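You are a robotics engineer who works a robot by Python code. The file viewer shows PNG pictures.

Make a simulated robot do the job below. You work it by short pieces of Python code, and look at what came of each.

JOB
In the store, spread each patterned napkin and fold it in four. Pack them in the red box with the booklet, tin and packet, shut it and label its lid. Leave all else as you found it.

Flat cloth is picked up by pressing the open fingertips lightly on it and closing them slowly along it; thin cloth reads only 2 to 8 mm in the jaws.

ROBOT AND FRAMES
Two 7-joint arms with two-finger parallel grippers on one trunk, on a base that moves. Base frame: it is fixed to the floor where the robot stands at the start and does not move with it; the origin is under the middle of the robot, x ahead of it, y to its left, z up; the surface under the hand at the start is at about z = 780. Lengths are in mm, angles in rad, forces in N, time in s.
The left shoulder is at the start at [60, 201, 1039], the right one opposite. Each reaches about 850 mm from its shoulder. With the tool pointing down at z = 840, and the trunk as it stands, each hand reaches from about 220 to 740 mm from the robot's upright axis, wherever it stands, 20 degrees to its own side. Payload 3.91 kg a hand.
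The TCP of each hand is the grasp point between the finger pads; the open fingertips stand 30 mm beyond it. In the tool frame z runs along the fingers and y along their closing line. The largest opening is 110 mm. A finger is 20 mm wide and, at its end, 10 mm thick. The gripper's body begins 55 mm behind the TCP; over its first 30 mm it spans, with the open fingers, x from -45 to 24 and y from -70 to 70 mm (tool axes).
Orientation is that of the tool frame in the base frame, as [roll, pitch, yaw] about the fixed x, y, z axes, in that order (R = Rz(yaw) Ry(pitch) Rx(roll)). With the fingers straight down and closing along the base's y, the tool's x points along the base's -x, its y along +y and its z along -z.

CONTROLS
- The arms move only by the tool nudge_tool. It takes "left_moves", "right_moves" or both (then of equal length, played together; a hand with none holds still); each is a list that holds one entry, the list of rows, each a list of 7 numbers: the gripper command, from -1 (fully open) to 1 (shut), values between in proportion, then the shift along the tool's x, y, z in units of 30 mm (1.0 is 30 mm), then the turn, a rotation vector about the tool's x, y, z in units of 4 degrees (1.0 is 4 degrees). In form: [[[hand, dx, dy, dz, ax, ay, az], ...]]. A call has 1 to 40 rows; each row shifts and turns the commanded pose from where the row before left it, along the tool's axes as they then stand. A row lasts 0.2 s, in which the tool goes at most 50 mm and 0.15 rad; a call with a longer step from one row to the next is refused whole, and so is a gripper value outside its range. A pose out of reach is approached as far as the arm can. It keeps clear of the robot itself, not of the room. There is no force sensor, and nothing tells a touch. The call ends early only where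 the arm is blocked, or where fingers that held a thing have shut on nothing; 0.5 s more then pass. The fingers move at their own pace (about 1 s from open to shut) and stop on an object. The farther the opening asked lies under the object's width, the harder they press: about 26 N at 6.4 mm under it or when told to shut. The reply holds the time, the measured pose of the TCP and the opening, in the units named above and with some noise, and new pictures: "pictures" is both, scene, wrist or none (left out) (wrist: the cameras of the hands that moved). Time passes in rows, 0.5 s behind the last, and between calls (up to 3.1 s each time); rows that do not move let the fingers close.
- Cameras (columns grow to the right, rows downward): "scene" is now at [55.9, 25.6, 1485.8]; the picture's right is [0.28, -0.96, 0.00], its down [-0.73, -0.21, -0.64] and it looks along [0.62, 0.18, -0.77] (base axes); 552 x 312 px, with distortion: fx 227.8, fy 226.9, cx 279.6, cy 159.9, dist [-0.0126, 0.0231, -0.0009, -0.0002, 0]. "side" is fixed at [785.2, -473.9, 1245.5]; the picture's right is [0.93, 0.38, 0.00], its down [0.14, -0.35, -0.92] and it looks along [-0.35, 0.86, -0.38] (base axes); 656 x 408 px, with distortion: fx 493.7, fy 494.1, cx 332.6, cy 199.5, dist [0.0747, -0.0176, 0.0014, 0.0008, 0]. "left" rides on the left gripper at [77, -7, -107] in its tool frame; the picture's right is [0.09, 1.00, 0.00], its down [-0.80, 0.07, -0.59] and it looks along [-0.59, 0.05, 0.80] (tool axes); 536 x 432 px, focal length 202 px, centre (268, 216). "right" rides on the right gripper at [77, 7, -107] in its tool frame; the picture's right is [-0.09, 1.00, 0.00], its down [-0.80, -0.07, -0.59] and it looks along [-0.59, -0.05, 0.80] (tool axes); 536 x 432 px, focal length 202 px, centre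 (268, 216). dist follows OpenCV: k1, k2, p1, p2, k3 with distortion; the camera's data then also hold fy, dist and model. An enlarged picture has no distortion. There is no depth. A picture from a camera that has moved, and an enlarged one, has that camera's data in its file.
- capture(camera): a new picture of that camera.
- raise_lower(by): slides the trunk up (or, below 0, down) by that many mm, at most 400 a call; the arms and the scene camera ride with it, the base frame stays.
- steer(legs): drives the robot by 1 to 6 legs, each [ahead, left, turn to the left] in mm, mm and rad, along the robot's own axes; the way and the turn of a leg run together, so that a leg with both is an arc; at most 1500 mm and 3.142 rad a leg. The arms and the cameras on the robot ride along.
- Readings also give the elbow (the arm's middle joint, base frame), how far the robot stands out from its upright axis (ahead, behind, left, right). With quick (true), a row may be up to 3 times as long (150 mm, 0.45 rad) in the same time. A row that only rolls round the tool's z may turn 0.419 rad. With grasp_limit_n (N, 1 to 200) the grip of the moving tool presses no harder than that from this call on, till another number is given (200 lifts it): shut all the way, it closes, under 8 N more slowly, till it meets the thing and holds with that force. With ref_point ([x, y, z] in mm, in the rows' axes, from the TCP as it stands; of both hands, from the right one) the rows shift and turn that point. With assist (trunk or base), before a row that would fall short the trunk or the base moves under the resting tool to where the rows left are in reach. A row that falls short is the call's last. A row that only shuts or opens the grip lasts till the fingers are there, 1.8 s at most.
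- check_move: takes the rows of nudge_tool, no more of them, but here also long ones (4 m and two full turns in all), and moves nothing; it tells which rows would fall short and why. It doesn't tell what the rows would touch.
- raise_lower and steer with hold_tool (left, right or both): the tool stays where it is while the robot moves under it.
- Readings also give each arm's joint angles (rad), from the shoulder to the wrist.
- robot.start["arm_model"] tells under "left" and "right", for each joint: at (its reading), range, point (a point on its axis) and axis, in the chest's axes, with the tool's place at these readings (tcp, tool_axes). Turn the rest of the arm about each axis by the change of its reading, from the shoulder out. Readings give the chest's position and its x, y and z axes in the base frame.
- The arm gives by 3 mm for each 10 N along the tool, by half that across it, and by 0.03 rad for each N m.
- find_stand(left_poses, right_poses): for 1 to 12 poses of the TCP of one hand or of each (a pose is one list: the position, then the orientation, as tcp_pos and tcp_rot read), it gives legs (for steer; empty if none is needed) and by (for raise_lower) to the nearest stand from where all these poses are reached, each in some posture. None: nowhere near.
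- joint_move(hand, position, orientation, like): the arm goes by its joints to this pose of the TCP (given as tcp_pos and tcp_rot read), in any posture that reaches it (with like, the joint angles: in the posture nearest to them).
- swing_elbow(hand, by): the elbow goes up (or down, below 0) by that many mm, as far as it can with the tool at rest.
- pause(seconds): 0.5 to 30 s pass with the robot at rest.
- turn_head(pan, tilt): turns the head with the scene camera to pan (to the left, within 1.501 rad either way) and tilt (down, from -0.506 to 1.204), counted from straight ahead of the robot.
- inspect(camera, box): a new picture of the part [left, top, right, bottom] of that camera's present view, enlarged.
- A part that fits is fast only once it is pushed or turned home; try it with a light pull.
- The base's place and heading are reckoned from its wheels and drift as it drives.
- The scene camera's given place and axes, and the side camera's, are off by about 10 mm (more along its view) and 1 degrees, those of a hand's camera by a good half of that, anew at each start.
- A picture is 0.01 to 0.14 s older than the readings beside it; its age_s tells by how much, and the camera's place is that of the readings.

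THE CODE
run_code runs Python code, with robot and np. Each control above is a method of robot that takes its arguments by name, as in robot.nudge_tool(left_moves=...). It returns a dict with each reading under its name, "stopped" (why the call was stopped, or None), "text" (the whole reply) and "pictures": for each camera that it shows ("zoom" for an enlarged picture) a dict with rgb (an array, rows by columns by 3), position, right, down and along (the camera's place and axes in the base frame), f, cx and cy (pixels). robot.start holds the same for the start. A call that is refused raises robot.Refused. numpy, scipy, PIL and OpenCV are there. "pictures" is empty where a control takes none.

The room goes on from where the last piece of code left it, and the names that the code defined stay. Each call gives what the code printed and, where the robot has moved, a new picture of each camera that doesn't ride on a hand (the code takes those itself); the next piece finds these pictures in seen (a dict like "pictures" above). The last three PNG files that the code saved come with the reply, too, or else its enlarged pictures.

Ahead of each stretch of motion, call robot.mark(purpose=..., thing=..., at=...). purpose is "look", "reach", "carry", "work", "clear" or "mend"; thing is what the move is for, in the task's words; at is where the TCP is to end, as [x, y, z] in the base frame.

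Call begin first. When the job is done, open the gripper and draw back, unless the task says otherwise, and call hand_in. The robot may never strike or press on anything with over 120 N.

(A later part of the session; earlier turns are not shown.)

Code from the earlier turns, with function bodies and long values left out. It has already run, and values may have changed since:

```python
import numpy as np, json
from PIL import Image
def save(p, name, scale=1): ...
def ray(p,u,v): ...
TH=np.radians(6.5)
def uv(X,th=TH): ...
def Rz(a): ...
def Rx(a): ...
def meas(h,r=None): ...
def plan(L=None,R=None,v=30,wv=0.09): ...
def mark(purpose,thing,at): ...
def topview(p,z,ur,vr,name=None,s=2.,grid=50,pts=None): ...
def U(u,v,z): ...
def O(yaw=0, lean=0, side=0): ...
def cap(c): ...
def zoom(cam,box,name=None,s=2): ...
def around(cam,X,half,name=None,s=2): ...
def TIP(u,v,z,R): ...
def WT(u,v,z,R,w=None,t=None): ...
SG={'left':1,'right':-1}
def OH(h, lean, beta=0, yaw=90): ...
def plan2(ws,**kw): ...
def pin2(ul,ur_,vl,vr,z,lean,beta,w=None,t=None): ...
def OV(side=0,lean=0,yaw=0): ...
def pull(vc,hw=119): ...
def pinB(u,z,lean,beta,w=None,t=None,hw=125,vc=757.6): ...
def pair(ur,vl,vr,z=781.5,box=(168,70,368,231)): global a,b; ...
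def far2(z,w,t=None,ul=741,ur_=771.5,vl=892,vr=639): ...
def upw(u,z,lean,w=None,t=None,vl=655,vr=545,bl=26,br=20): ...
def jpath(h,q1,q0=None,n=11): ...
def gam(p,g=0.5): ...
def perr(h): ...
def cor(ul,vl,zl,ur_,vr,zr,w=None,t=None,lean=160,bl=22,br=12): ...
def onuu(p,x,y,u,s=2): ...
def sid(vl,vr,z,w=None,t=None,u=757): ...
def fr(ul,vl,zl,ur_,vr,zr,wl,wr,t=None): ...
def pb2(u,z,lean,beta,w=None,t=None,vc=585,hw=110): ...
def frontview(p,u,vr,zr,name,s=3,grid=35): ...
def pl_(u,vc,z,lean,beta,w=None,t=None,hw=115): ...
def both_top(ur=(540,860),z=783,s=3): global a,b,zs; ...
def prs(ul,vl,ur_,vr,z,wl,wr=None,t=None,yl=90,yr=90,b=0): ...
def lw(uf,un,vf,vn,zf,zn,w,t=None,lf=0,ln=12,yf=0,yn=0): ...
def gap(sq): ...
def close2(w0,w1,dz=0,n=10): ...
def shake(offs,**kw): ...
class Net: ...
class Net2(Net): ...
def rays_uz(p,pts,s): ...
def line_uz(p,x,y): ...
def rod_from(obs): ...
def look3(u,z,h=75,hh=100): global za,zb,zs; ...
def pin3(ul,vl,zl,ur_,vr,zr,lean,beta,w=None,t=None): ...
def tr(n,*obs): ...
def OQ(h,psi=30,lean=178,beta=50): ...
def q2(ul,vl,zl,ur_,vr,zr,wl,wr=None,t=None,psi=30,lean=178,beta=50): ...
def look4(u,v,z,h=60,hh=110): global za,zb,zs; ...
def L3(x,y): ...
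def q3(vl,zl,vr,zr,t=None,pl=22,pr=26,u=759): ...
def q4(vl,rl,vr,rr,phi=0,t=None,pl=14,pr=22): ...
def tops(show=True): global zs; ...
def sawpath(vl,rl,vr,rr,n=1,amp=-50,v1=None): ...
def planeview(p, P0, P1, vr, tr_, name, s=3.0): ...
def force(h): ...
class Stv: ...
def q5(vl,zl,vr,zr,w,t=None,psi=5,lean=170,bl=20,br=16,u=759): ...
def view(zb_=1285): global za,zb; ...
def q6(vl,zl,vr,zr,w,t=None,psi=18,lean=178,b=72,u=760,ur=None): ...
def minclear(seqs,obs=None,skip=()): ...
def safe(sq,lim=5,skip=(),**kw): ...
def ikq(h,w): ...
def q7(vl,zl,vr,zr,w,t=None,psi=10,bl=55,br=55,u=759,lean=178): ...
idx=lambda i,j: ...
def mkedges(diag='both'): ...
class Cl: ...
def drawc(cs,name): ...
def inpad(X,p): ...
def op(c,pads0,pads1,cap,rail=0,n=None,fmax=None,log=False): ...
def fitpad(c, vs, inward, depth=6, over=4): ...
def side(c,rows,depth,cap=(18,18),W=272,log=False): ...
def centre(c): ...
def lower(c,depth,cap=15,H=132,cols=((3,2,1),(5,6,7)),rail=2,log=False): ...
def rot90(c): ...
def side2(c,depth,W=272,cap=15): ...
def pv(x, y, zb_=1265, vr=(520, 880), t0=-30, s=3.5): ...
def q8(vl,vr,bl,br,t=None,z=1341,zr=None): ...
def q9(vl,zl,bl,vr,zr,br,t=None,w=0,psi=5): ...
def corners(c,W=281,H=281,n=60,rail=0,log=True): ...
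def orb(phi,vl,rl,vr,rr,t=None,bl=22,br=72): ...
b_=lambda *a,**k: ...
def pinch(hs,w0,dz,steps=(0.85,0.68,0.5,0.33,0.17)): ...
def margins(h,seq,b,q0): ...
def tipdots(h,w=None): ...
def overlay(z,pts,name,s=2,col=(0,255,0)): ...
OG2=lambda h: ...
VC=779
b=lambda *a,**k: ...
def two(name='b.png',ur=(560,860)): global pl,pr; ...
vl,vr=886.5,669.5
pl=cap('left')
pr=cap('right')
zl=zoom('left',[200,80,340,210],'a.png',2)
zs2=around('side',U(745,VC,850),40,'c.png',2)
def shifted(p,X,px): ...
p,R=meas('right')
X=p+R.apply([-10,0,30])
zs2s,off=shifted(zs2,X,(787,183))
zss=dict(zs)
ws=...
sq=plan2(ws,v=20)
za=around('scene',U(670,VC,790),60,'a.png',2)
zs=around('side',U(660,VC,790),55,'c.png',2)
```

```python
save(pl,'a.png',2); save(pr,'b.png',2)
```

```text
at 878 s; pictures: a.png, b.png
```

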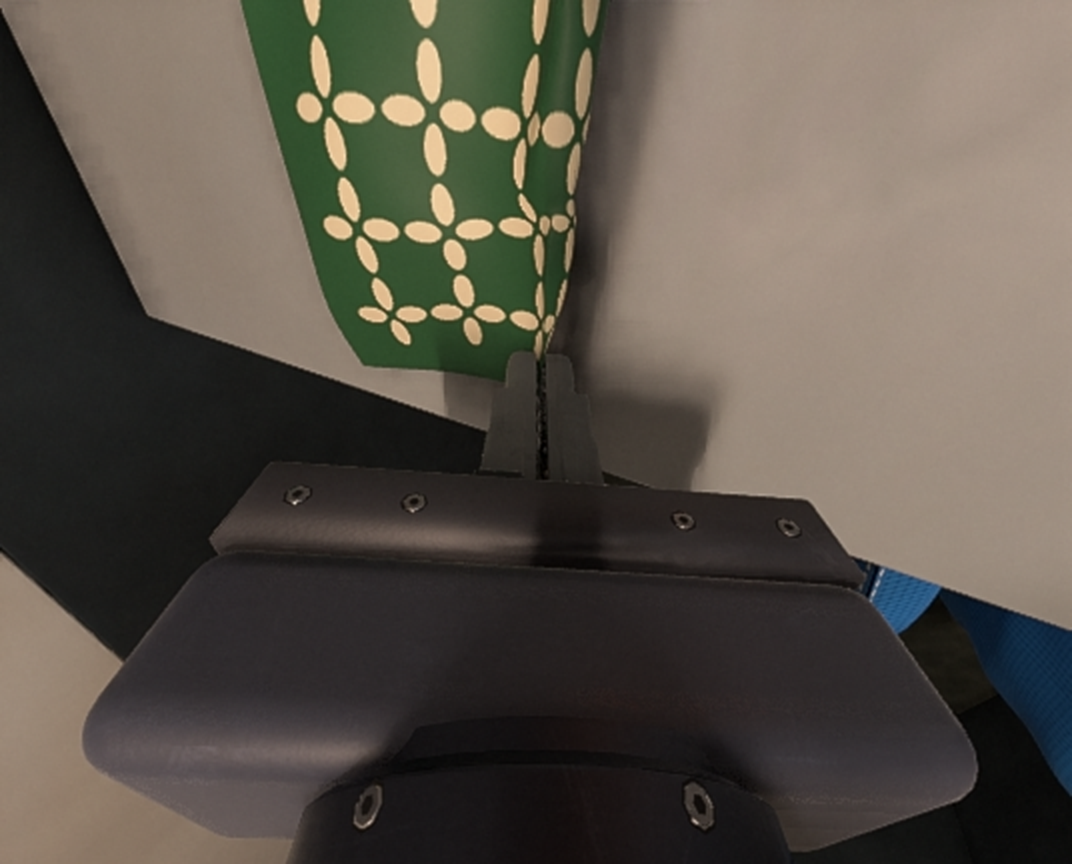

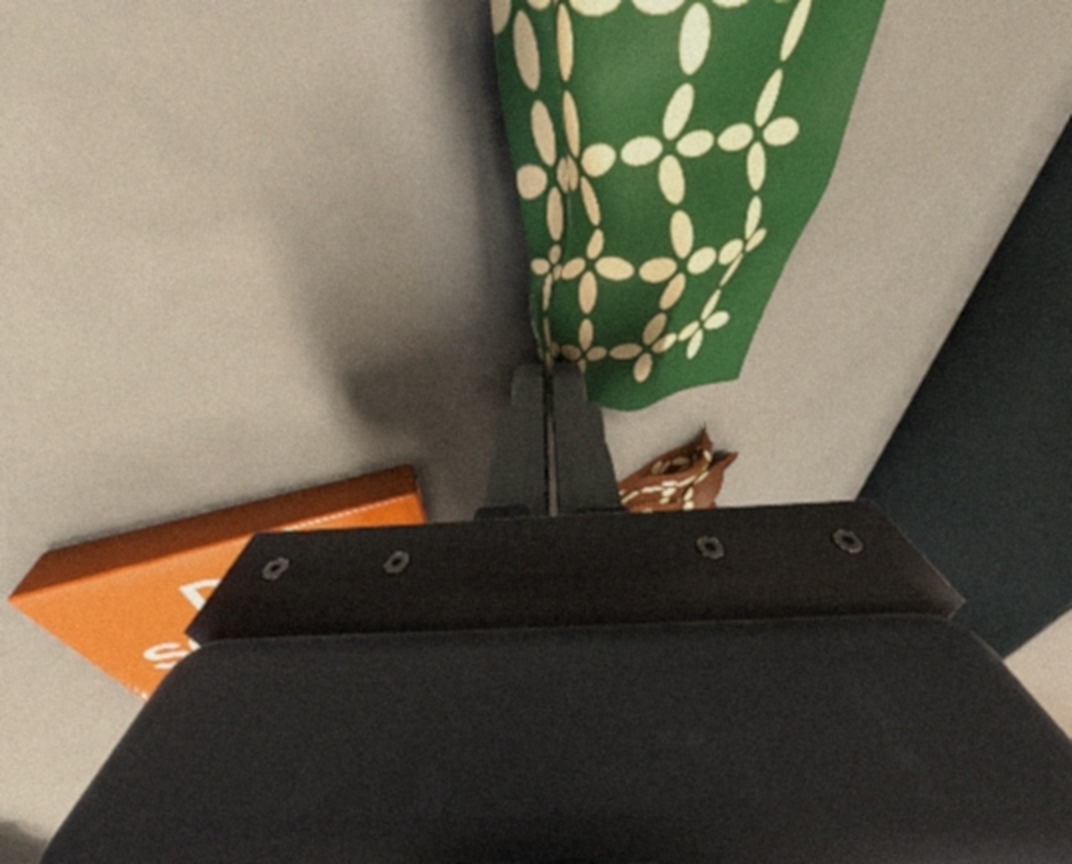

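```python
for n,a,b in (('r7c1',(389,315),(329,284)),('r7c2',(358,230),(410,266)),('r7c3',(327,110),(493,261)),('r6c2',(447,231),(404,345)),('r6c3',(431,112),(484,343)),('corner',(363,364),(272,229))):
    tr(n,(pl,*a),(za,*b))
zss=dict(zs); zss['position']=np.array(zs['position'])+off
for n,a,b in (('r7c7',(702,325),(853,545)),('r7c6',(748,241),(878,437)),('r7c5',(760,133),(880,412)),('r6c7',(648,346),(700,483)),('r6c6',(683,261),(724,392)),('corner',(739,378),(999,619))):
    tr(n,(pr,*a),(zss,*b))
```

```text
r7c1 [684.6 878.2 789.7] [0.3, 0.3]
r7c2 [694.3 845.7 790.3] [0.4, 0.4]
r7c3 [694.3 808.9 796.5] [0.7, 0.7]
r6c2 [668.9 845.5 768. ] [1.5, 1.5]
r6c3 [659.1 806.2 790.3] [1.2, 1.2]
corner [717.  915.7 777.2] [0.4, 0.4]
r7c7 [690.4 674.  783. ] [1.2, 1.2]
r7c6 [693.1 709.6 795.8] [0.9, 0.9]
r7c5 [692.8 741.1 791.2] [0.6, 0.6]
r6c7 [656.9 676.4 792.9] [1.5, 1.5]
r6c6 [659.6 709.8 803.2] [0.7, 0.7]
corner [721.4 638.5 781.9] [1.9, 1.9]
at 878 s; pictures: none, as the robot has not moved
```

```python
ws=[pin2(598,598,vl+3,vr+3,794,21,0,0),pin2(585,585,vl+5,vr+5,792,21,0,0,t=1.5)]
sq=plan2(ws,v=10); safe(sq)
za=around('scene',U(650,VC,790),60,'a.png',2); zs=around('side',U(640,VC,790),55,'c.png',2); two(ur=(540,800))
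```

```text
4 rows: every row is in reach
min clearance 44 ('right', 'packet', 3)
rows 4 t 879.1
left uvz [574.7 891.3 820.1] err [ 0.4 -0.2  0.1] rot err 0.3 w 1.7 elbow [ 377. 1037. 1260.] q [0.815, 0.932, 0.459, 2.007, -2.149, 0.494, 2.979]
right uvz [574.6 673.8 820.4] err [ 0.3 -0.7  0.4] rot err 0.3 w 2.0 elbow [ 520.  422. 1196.] q [-0.176, 1.452, 0.595, 1.641, 1.299, -1.023, 0.326]
at 879 s; pictures: scene, side, a.png, c.png, b.png
```

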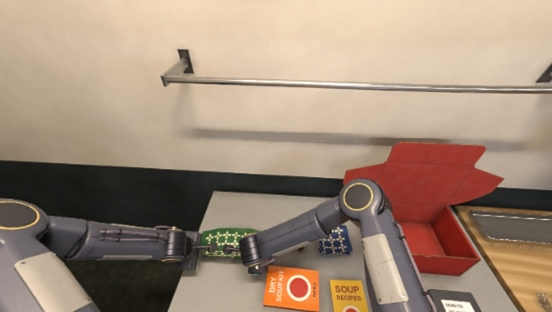

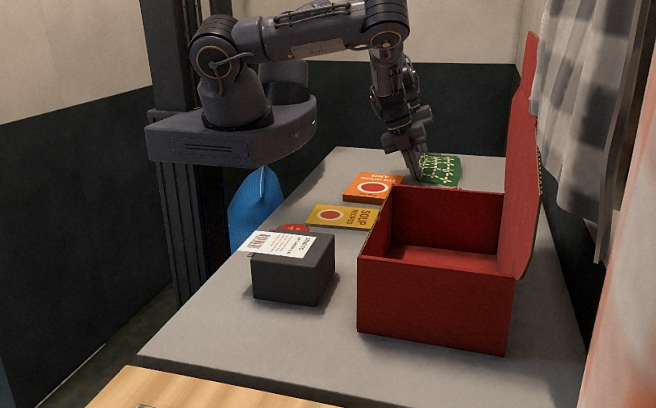

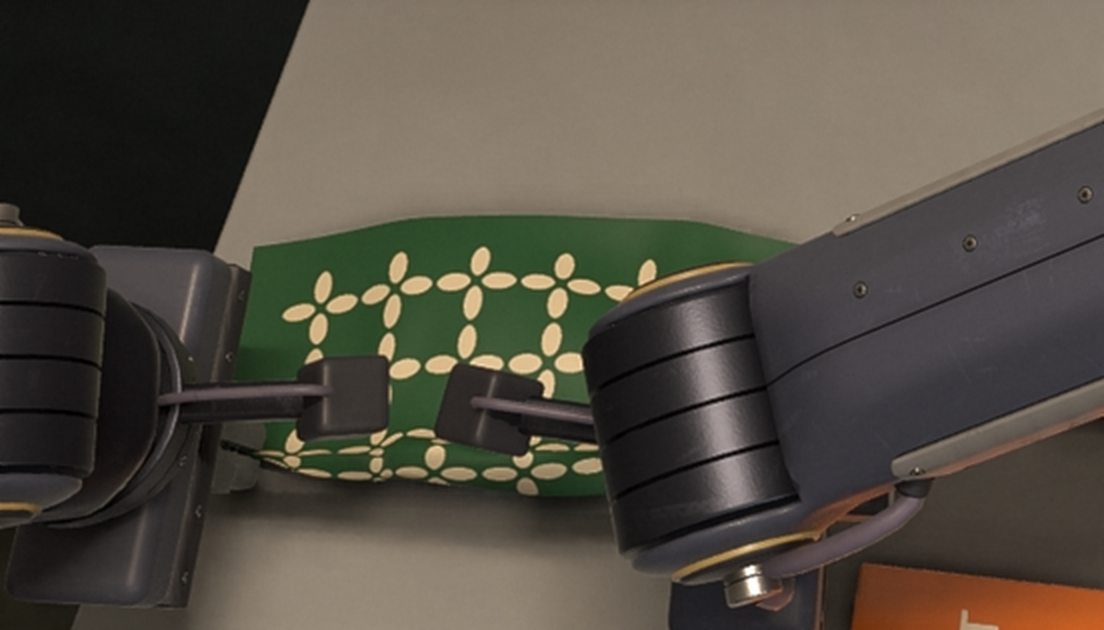

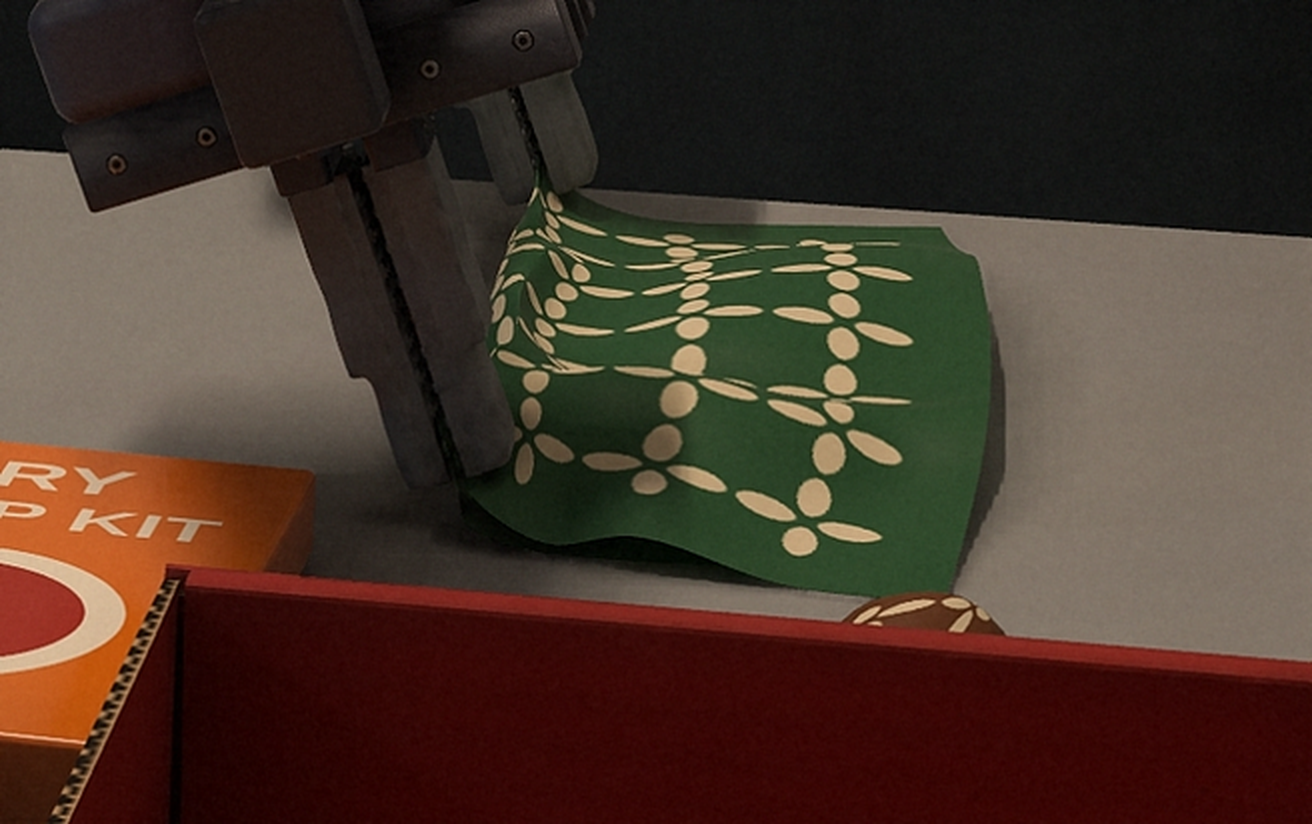

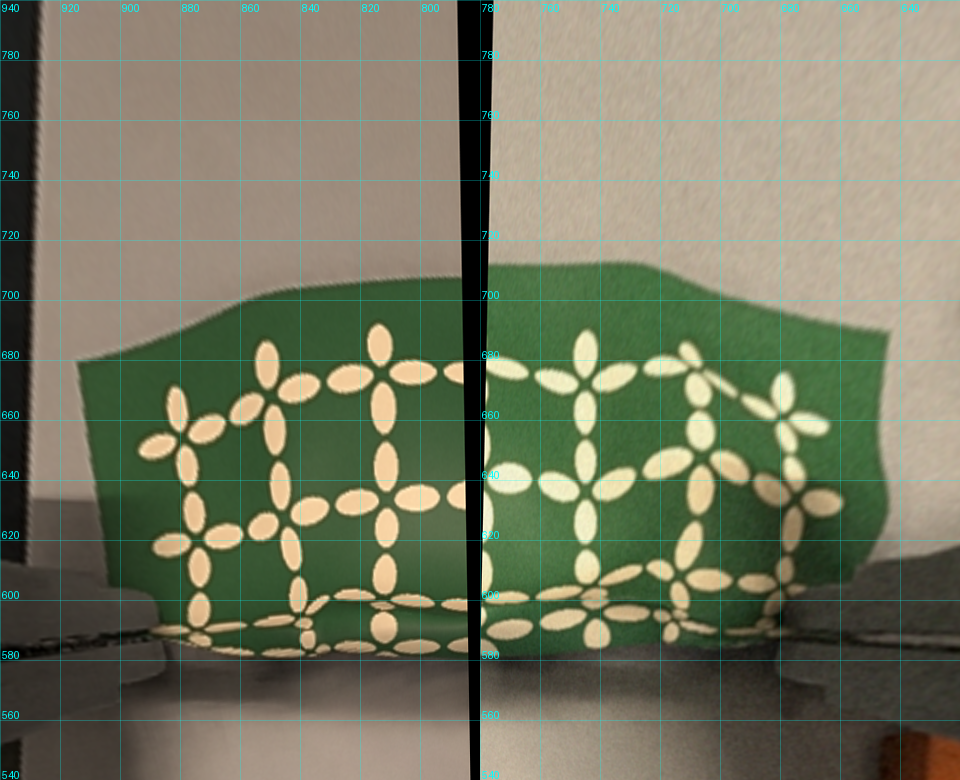

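```python
def pair(u,z,lean,roll=0,vc=780.,w=0,t=None,sep=217.):
    Rr=Rz(np.degrees(TH))*Rx(roll)*Rz(-np.degrees(TH)); out={}
    for h in ('left','right'):
        s=SG[h]*sep/2; out[h]=WT(u,vc+s*np.cos(np.radians(roll)),z+s*np.sin(np.radians(roll)),Rr*OH(h,lean,0),w,t)
    return out
ws=[pair(612,830,20,0,782),pair(700,893,23,2,780),pair(792,912,27,4,777,t=2)]
sq=plan2(ws,v=24)
print(gap(sq)); mark('mend','green napkin: re-lay the first fold',TIP(792,885,920,OH('left',27,0))); safe(sq)
za=around('scene',U(790,VC,850),60,'a.png',2); zs=around('side',U(790,VC,850),60,'b.png',2); pl=cap('left'); save(pl,'c.png',2); pr=cap('right')
```

```text
[17. 17. 17. 17. 17. 17. 17. 17. 17. 17. 17.]
11 rows: every row is in reach
min clearance 59 ('right', 'packet', 0)
rows 11 t 881.8
left uvz [778.5 884.1 946.5] err [0.1 0.7 0.3] rot err 0.4 w 1.7 elbow [ 428.  978. 1277.] q [0.517, 0.944, 0.585, 1.389, -1.333, 0.698, 2.201]
right uvz [778.6 666.1 931.8] err [ 0.2 -0.8  0.7] rot err 0.4 w 2.0 elbow [ 520.  402. 1207.] q [-0.134, 1.398, 0.73, 1.049, 1.58, -0.99, -0.375]
at 882 s; pictures: scene, side, a.png, b.png, c.png
```

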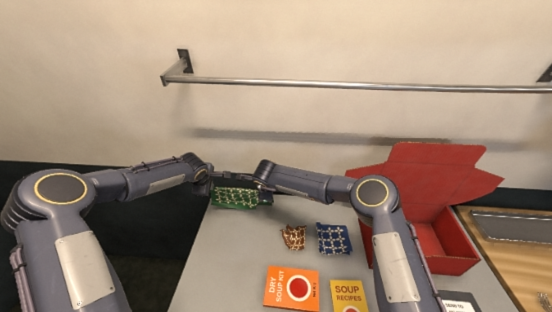

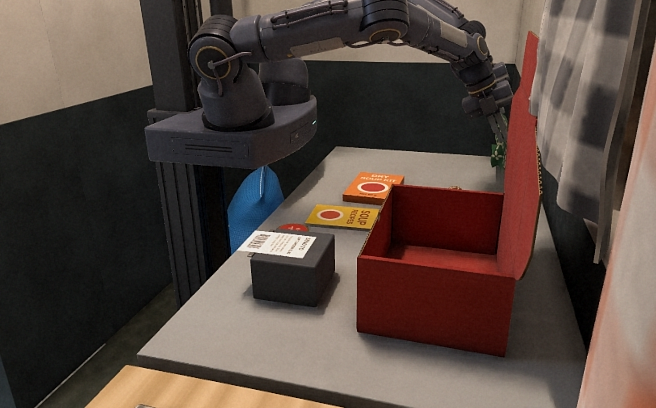

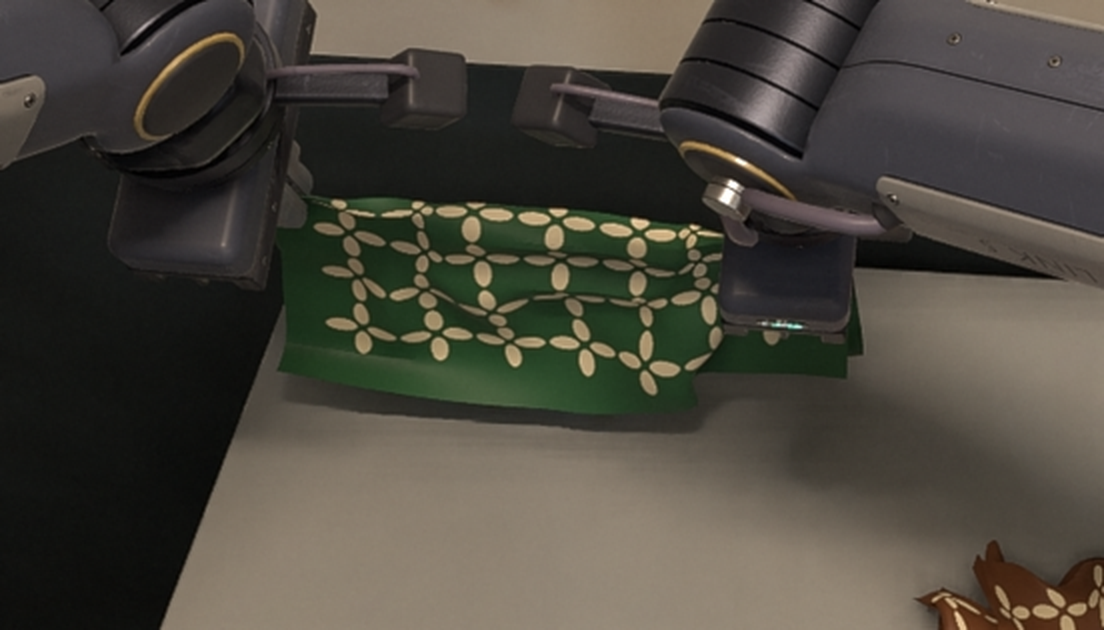

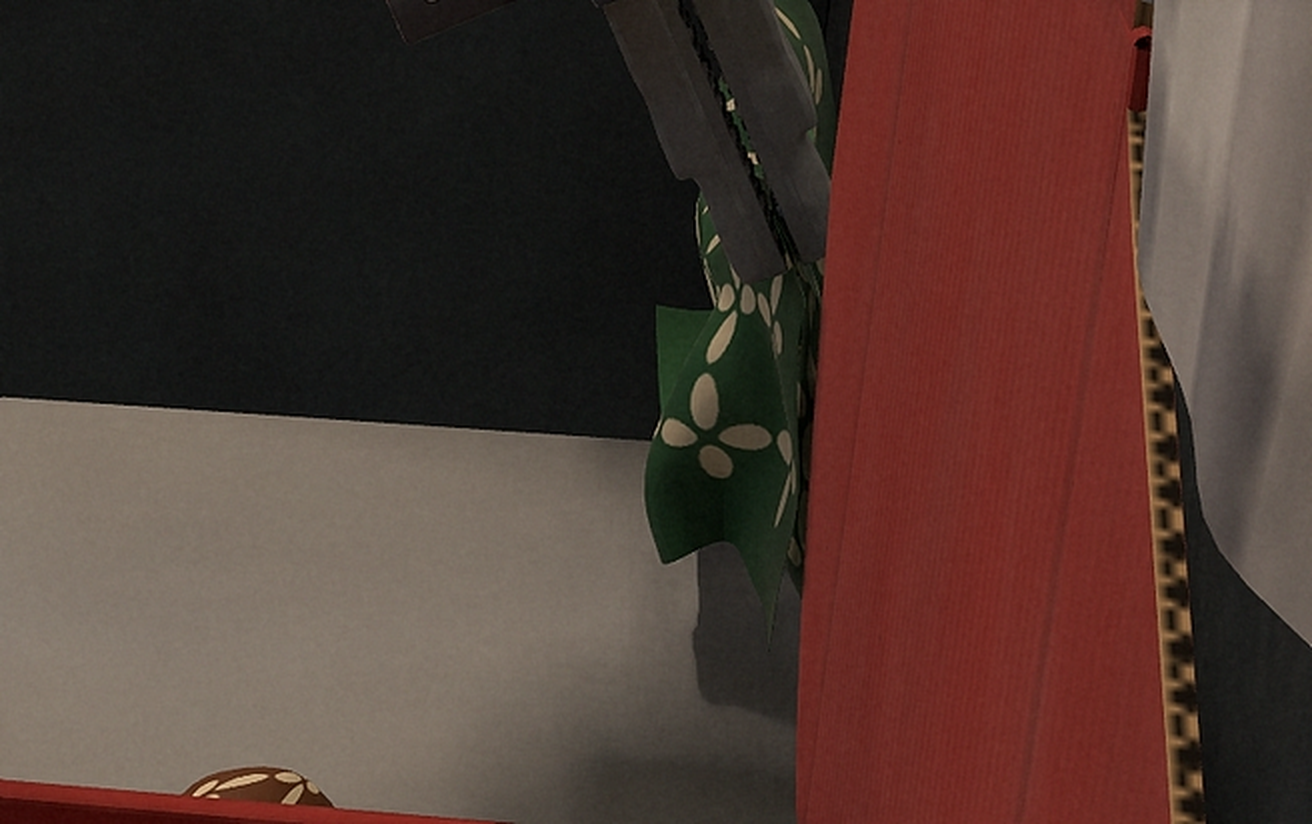

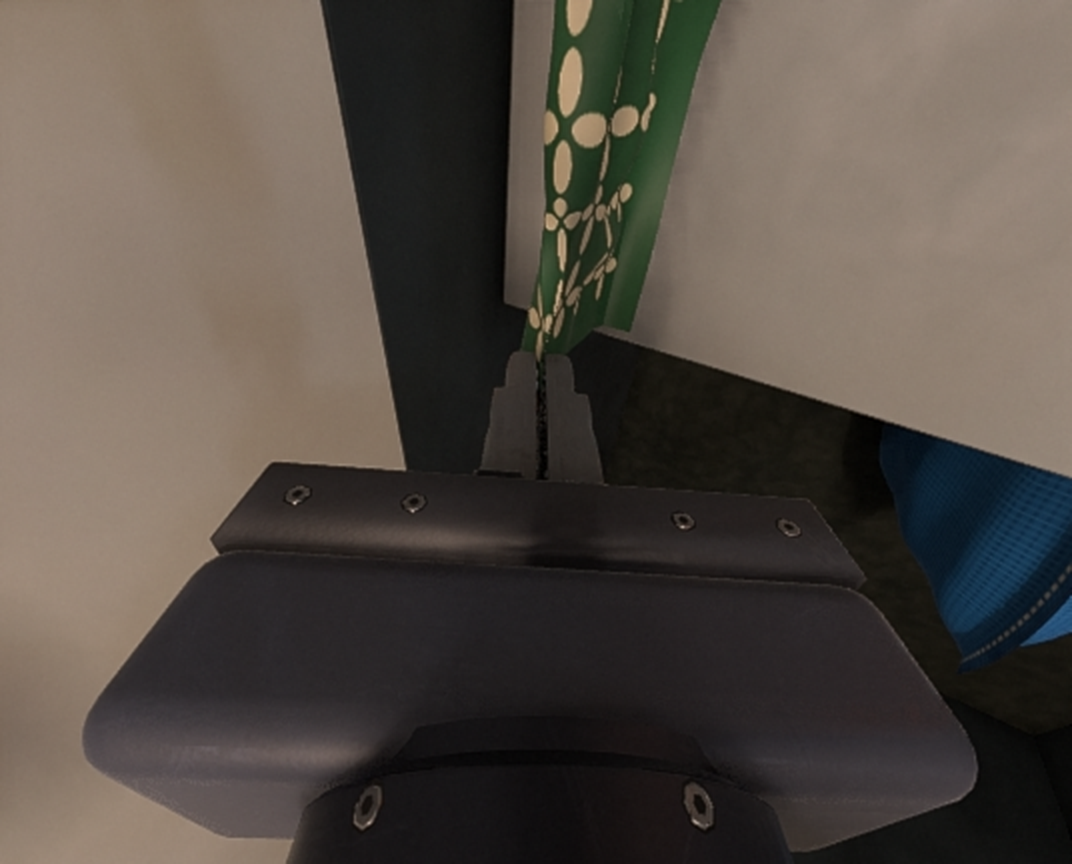

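```python
ws=[pair(720,925,14,2,782),pair(590,925,-2,-1,790),pair(500,917,-14,-3,793,t=3)]
sq=plan2(ws,v=28)
print(gap(sq)); mark('mend','green napkin: re-lay the first fold',TIP(500,900,911,OH('left',-14,0))); safe(sq)
za=around('scene',U(500,790,850),70,'a.png',2); zs=around('side',U(500,790,850),60,'b.png',2); pl=cap('left'); pr=cap('right')
Image.fromarray(np.hstack([np.array(pl['rgb'])[:260,130:400],np.array(pr['rgb'])[:260,130:400]]).astype(np.uint8)).resize((1620,780),Image.LANCZOS).save('c.png')
```

```text
[17. 17. 17. 17. 17. 17. 17. 17. 17. 17.]
10 rows: every row is in reach
min clearance 107 ('right', 'wall', 0)
rows 10 t 884.8
left uvz [506.7 903.  940.7] err [-0.6  0.2  0.3] rot err 0.3 w 1.7 elbow [ 331. 1023. 1330.] q [0.85, 0.679, 0.705, 1.876, -0.869, 1.117, 1.943]
right uvz [507.8 684.8 951.5] err [ 0.5 -1.4 -0.2] rot err 0.2 w 2.0 elbow [ 516.  393. 1226.] q [-0.131, 1.337, 0.932, 1.475, 2.108, -1.415, -0.173]
at 886 s; pictures: scene, side, a.png, b.png, c.png
```

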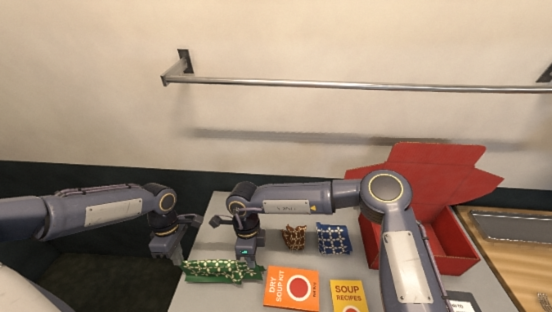

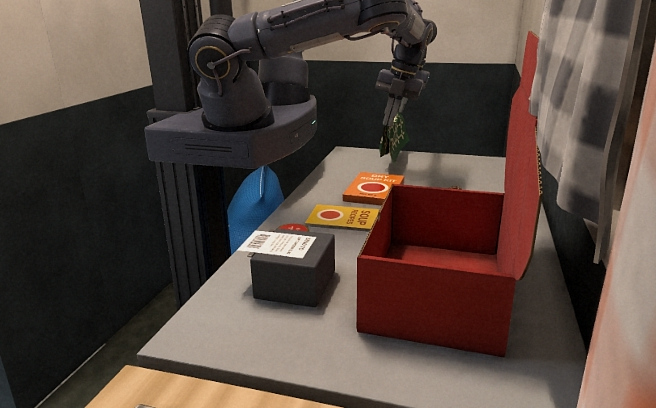

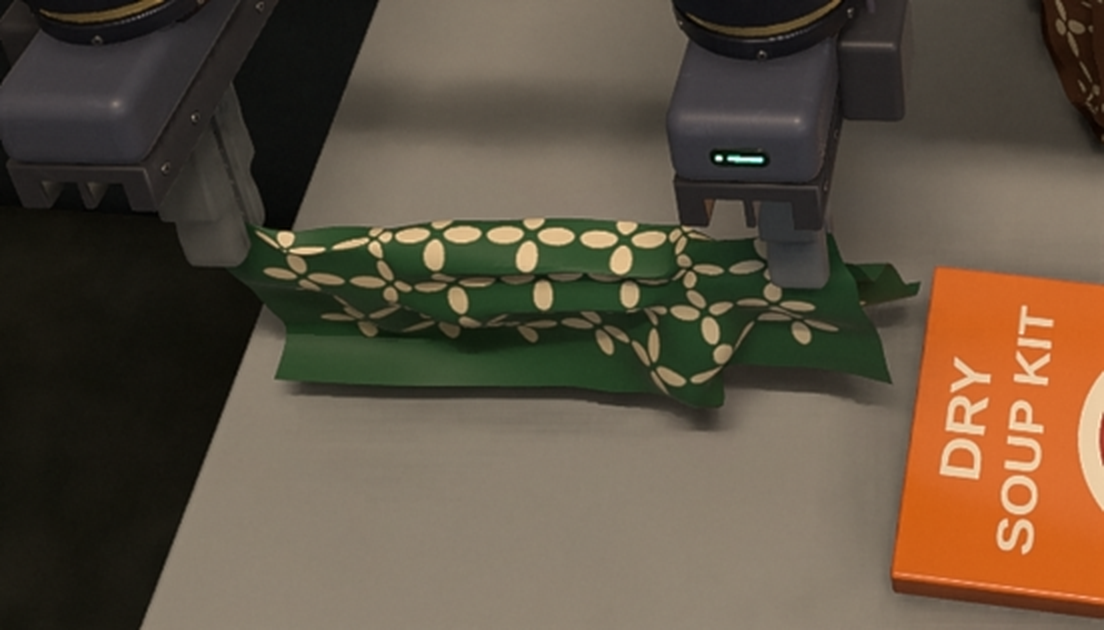

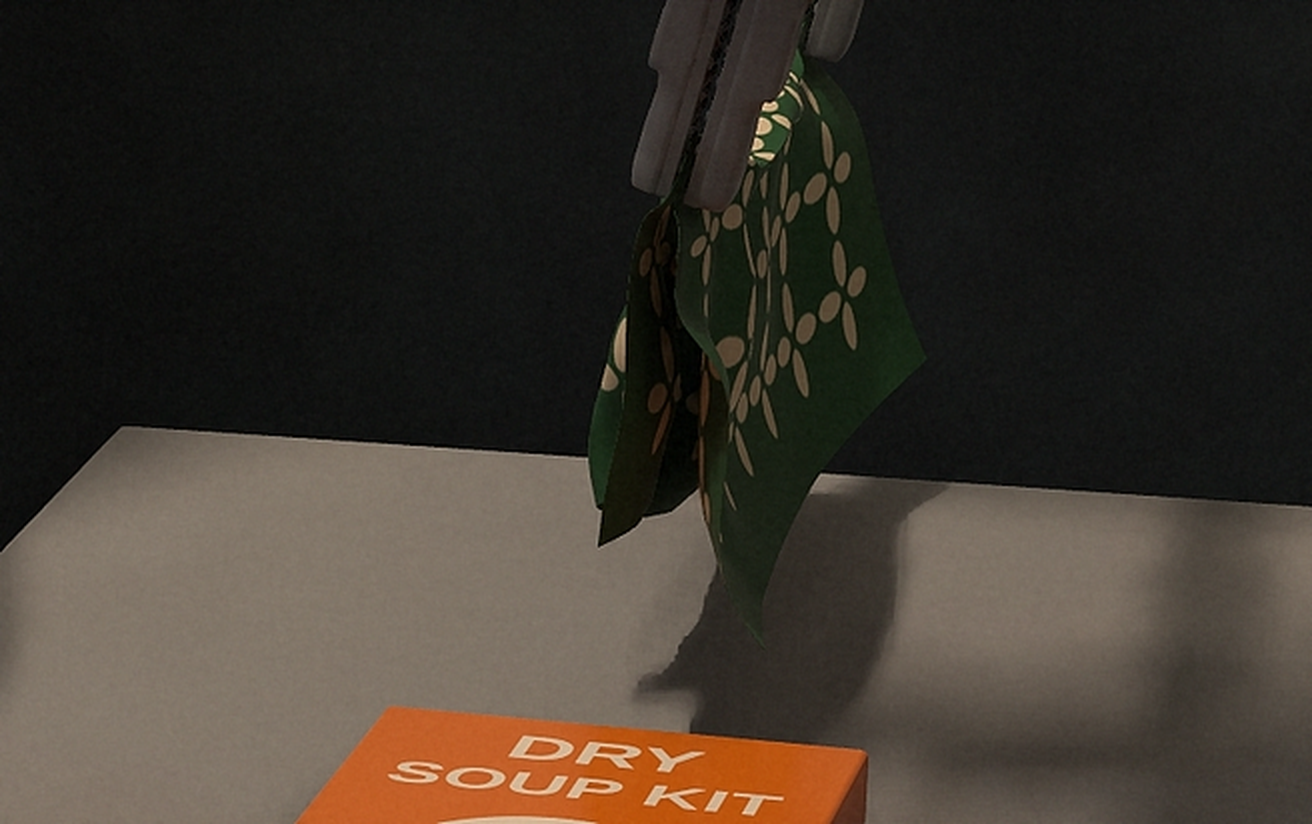

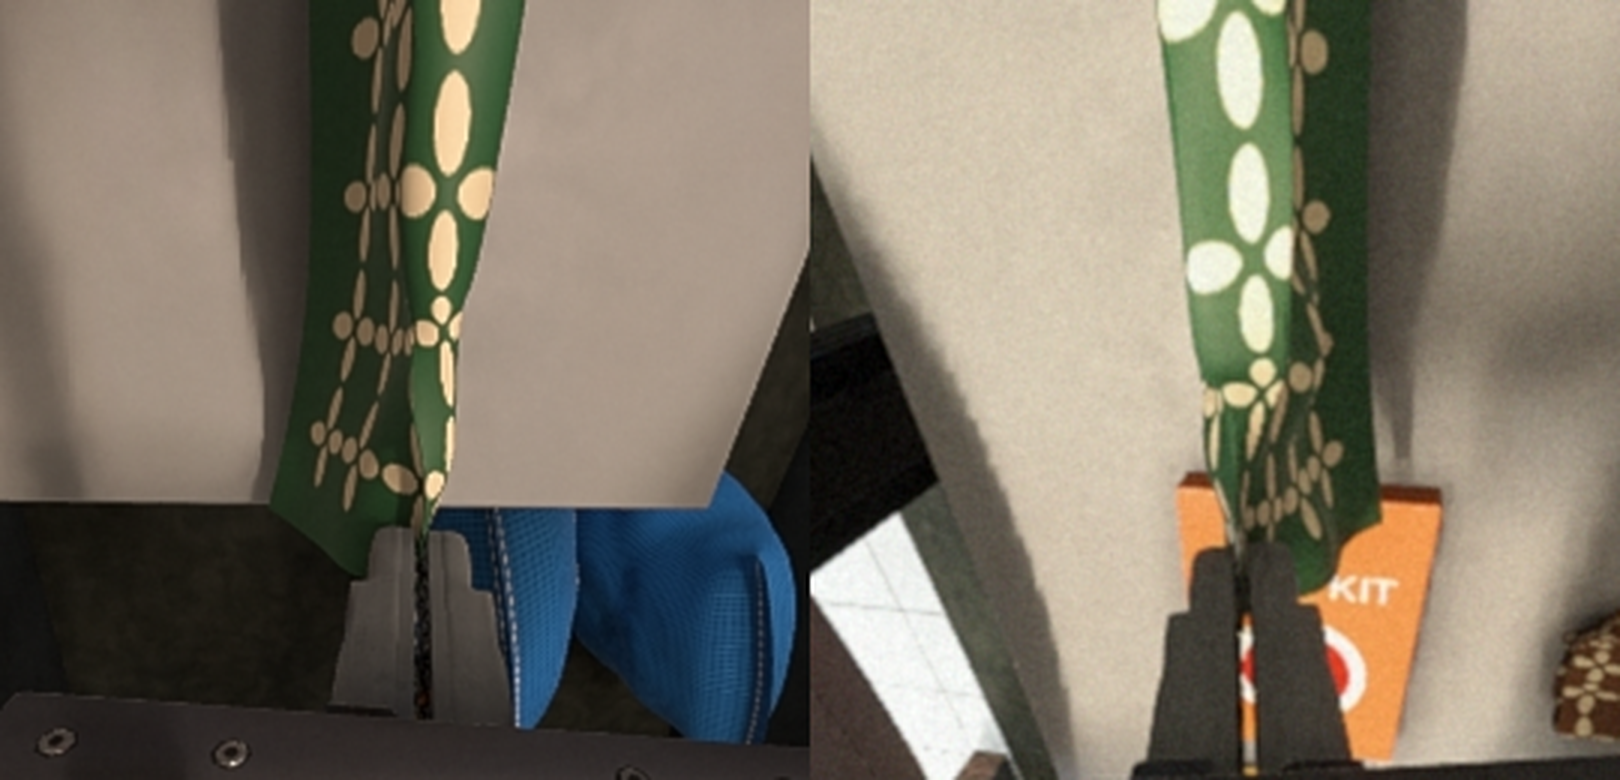

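```python
zss=dict(zs); zss['position']=np.array(zs['position'])+off
tr('far-left',(pl,440,337),(zss,926,357)); tr('far-right',(pr,641,347),(zss,764,648)); tr('near-left',(za,276,379),(zss,640,515))
ws=[pair(466,902,-17,-3,797),pair(490,888,-18,-3,797),pair(540,877,-18,-2.5,797),pair(592,856,-17,-1.5,795),pair(636,824,-15,-0.5,792),pair(658,801,-14,0,790),pair(664,791,-14,0,790,t=1.5)]
sq=plan2(ws,v=18)
print(gap(sq)); mark('mend','green napkin: re-lay the first fold',TIP(664,898,791,OH('left',-14,0))); safe(sq)
za=around('scene',U(620,790,790),60,'a.png',2); zs=around('side',U(620,790,790),55,'c.png',2); two(ur=(480,740))
```

```text
far-left [536.  921.3 817.6] [0.8, 0.8]
far-right [532.7 648.1 820.1] [2.5, 2.5]
near-left [480.1 911.2 779.4] [22.8, 22.8]
[17. 17. 17. 17. 17. 17. 17. 17. 17. 17. 17. 17. 17. 17. 17. 17.]
16 rows: every row is in reach
min clearance 65 ('right', 'brown', 15)
rows 16 t 889.2
left uvz [671.2 899.1 820. ] err [-0.1  0.6 -0.1] rot err 0.2 w 1.7 elbow [ 464.  977. 1184.] q [0.548, 1.237, 0.557, 1.114, -0.993, 1.253, 1.84]
right uvz [671.5 681.3 819.4] err [ 0.3 -0.2 -0.7] rot err 0.2 w 2.0 elbow [ 517.  459. 1110.] q [-0.195, 1.728, 0.836, 0.623, 2.023, -1.447, -0.773]
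at 889 s; pictures: scene, side, a.png, c.png, b.png
```

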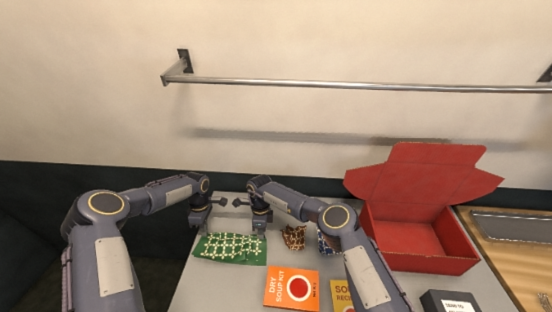

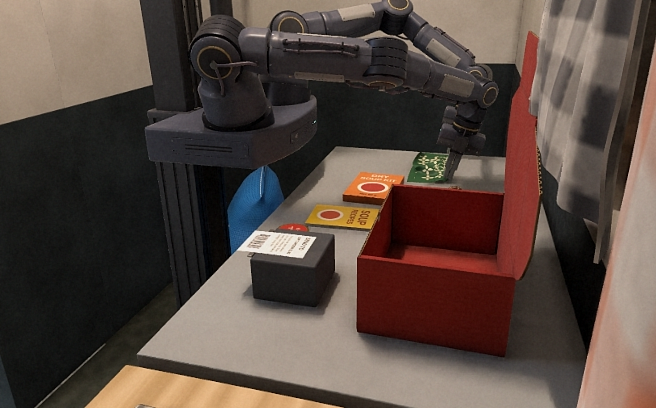

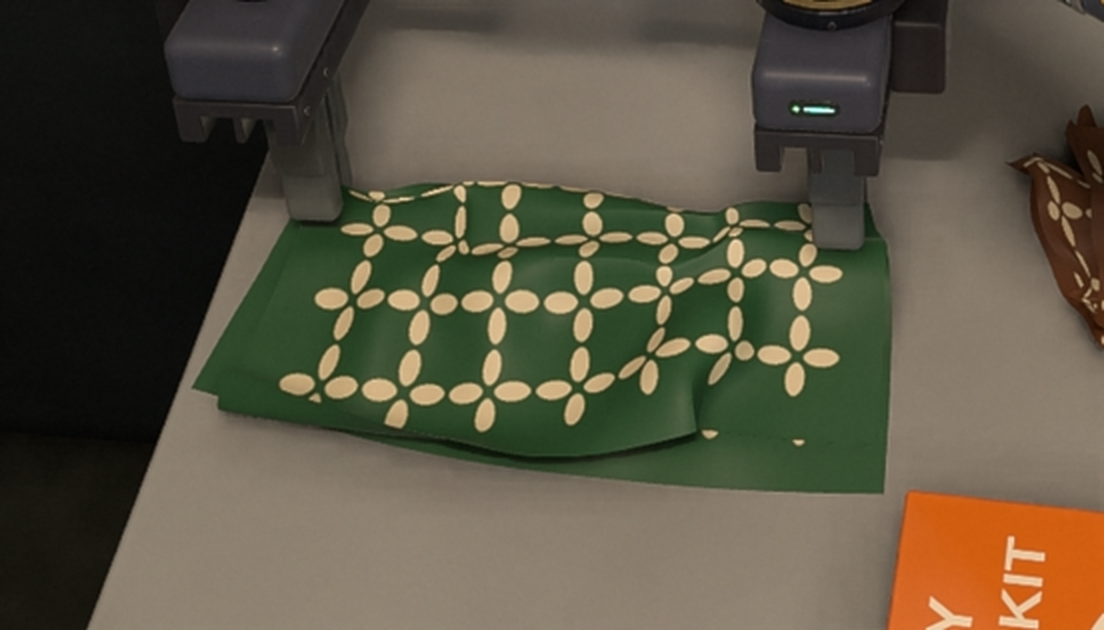

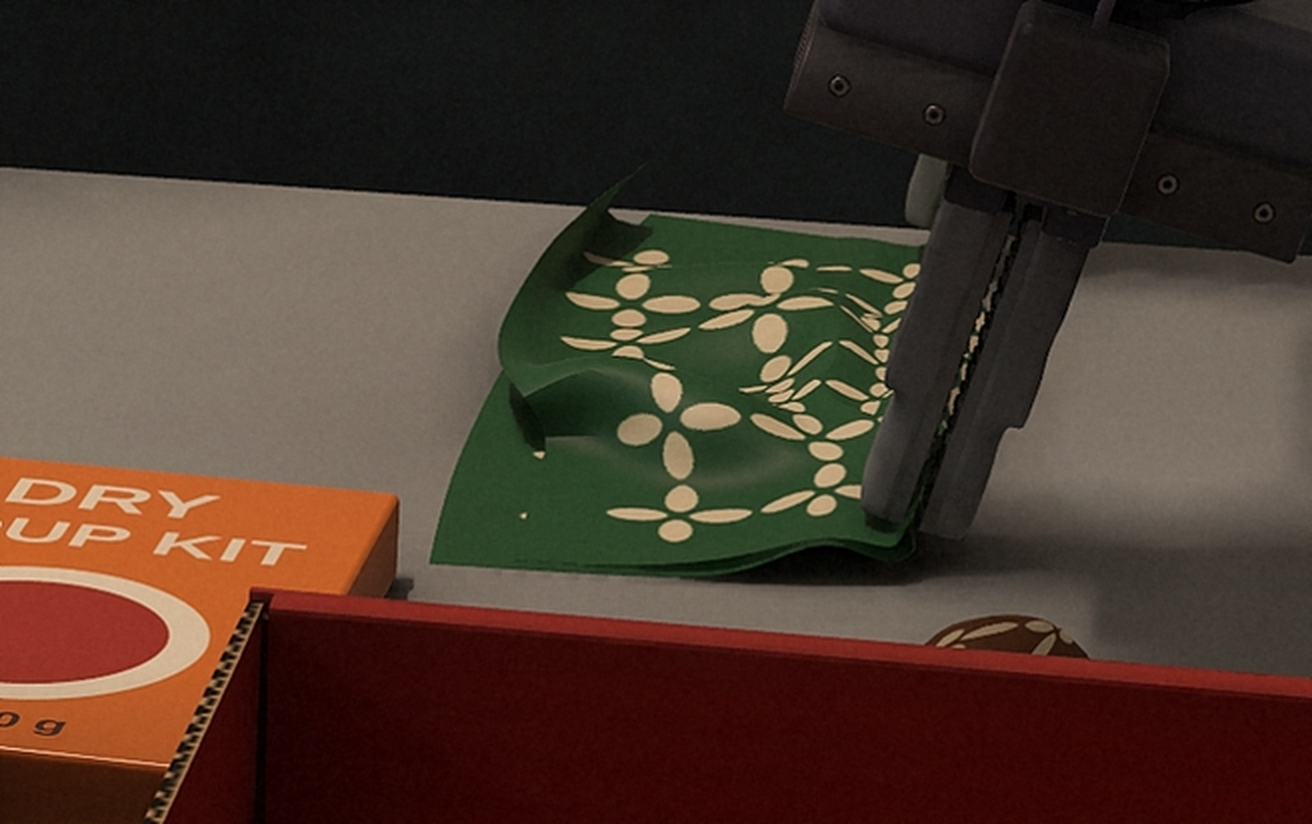

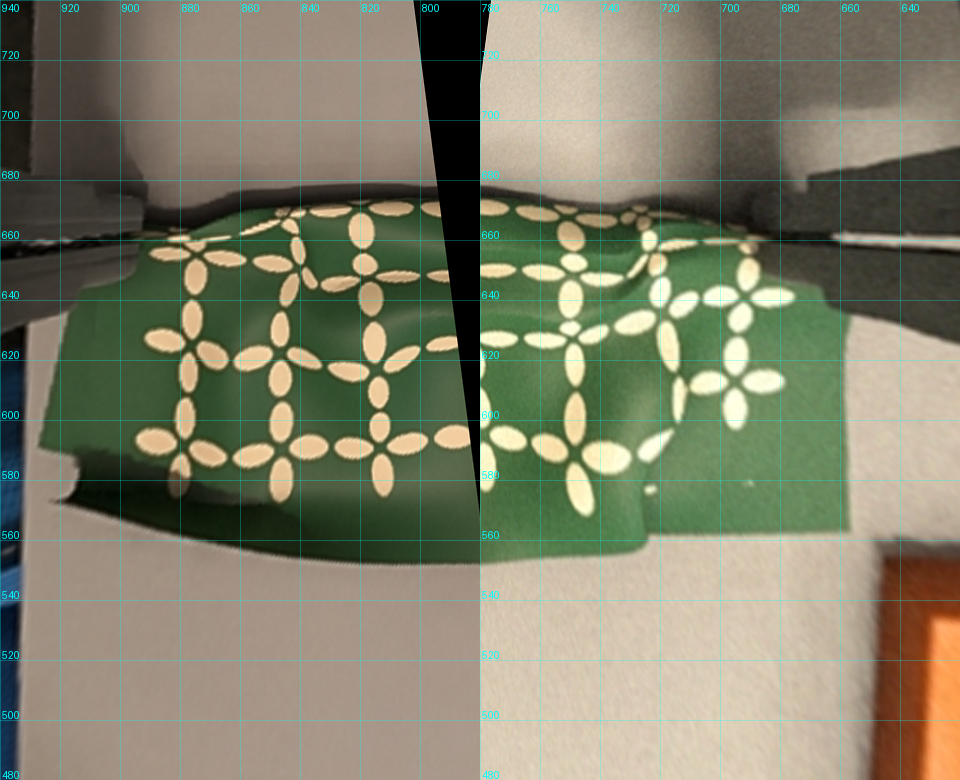

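```python
L=[WT(668,898.5,797,OH('left',-13,0),34,t=3),WT(676,908,830,OH('left',-8,3),44,t=2),WT(640,935,890,O(60,0,0),56),WT(570,945,940,O(30,0,0),60),WT(520,930,950,O(0,0,0),60)]
R=[WT(668,681.5,797,OH('right',-13,0),34,t=3),WT(676,674,830,OH('right',-8,3),44,t=2),WT(664,700,868,O(-60,0,0),56),WT(638,756,866,O(-28,0,0),62),WT(620,789,842,O(0,0,0),62)]
sq=plan(L=L,R=R,v=28,wv=0.14)
print(gap(sq)); mark('clear','green napkin',TIP(620,789,842,OV(0))); safe(sq)
za=around('scene',U(620,790,790),60,'a.png',2); zs=around('side',U(620,790,790),55,'c.png',2)
pr=cap('right'); topview(pr,788,(520,740),(630,950),'b.png',3.5,grid=20)
```

```text
[17. 17. 17. 18. 28. 43. 46. 43. 40. 40. 43. 47. 52. 60. 60. 53. 48. 46.
 51. 56. 57.]
21 rows: every row is in reach
min clearance 66 ('right', 'brown', 0)
rows 21 t 894.0
left uvz [519.6 930.5 980.3] err [-0.4  0.5  0.3] rot err 0.4 w 59.4 elbow [ 269. 1044. 1338.] q [1.155, 0.607, 1.049, 1.967, -1.042, 1.061, 0.429]
right uvz [620.  787.5 871.9] err [ 0.  -1.5 -0.1] rot err 0.1 w 60.8 elbow [ 504.  504. 1148.] q [-0.365, 1.667, 0.915, 0.848, 1.815, -1.346, -1.951]
at 894 s; pictures: scene, side, a.png, c.png, b.png
```

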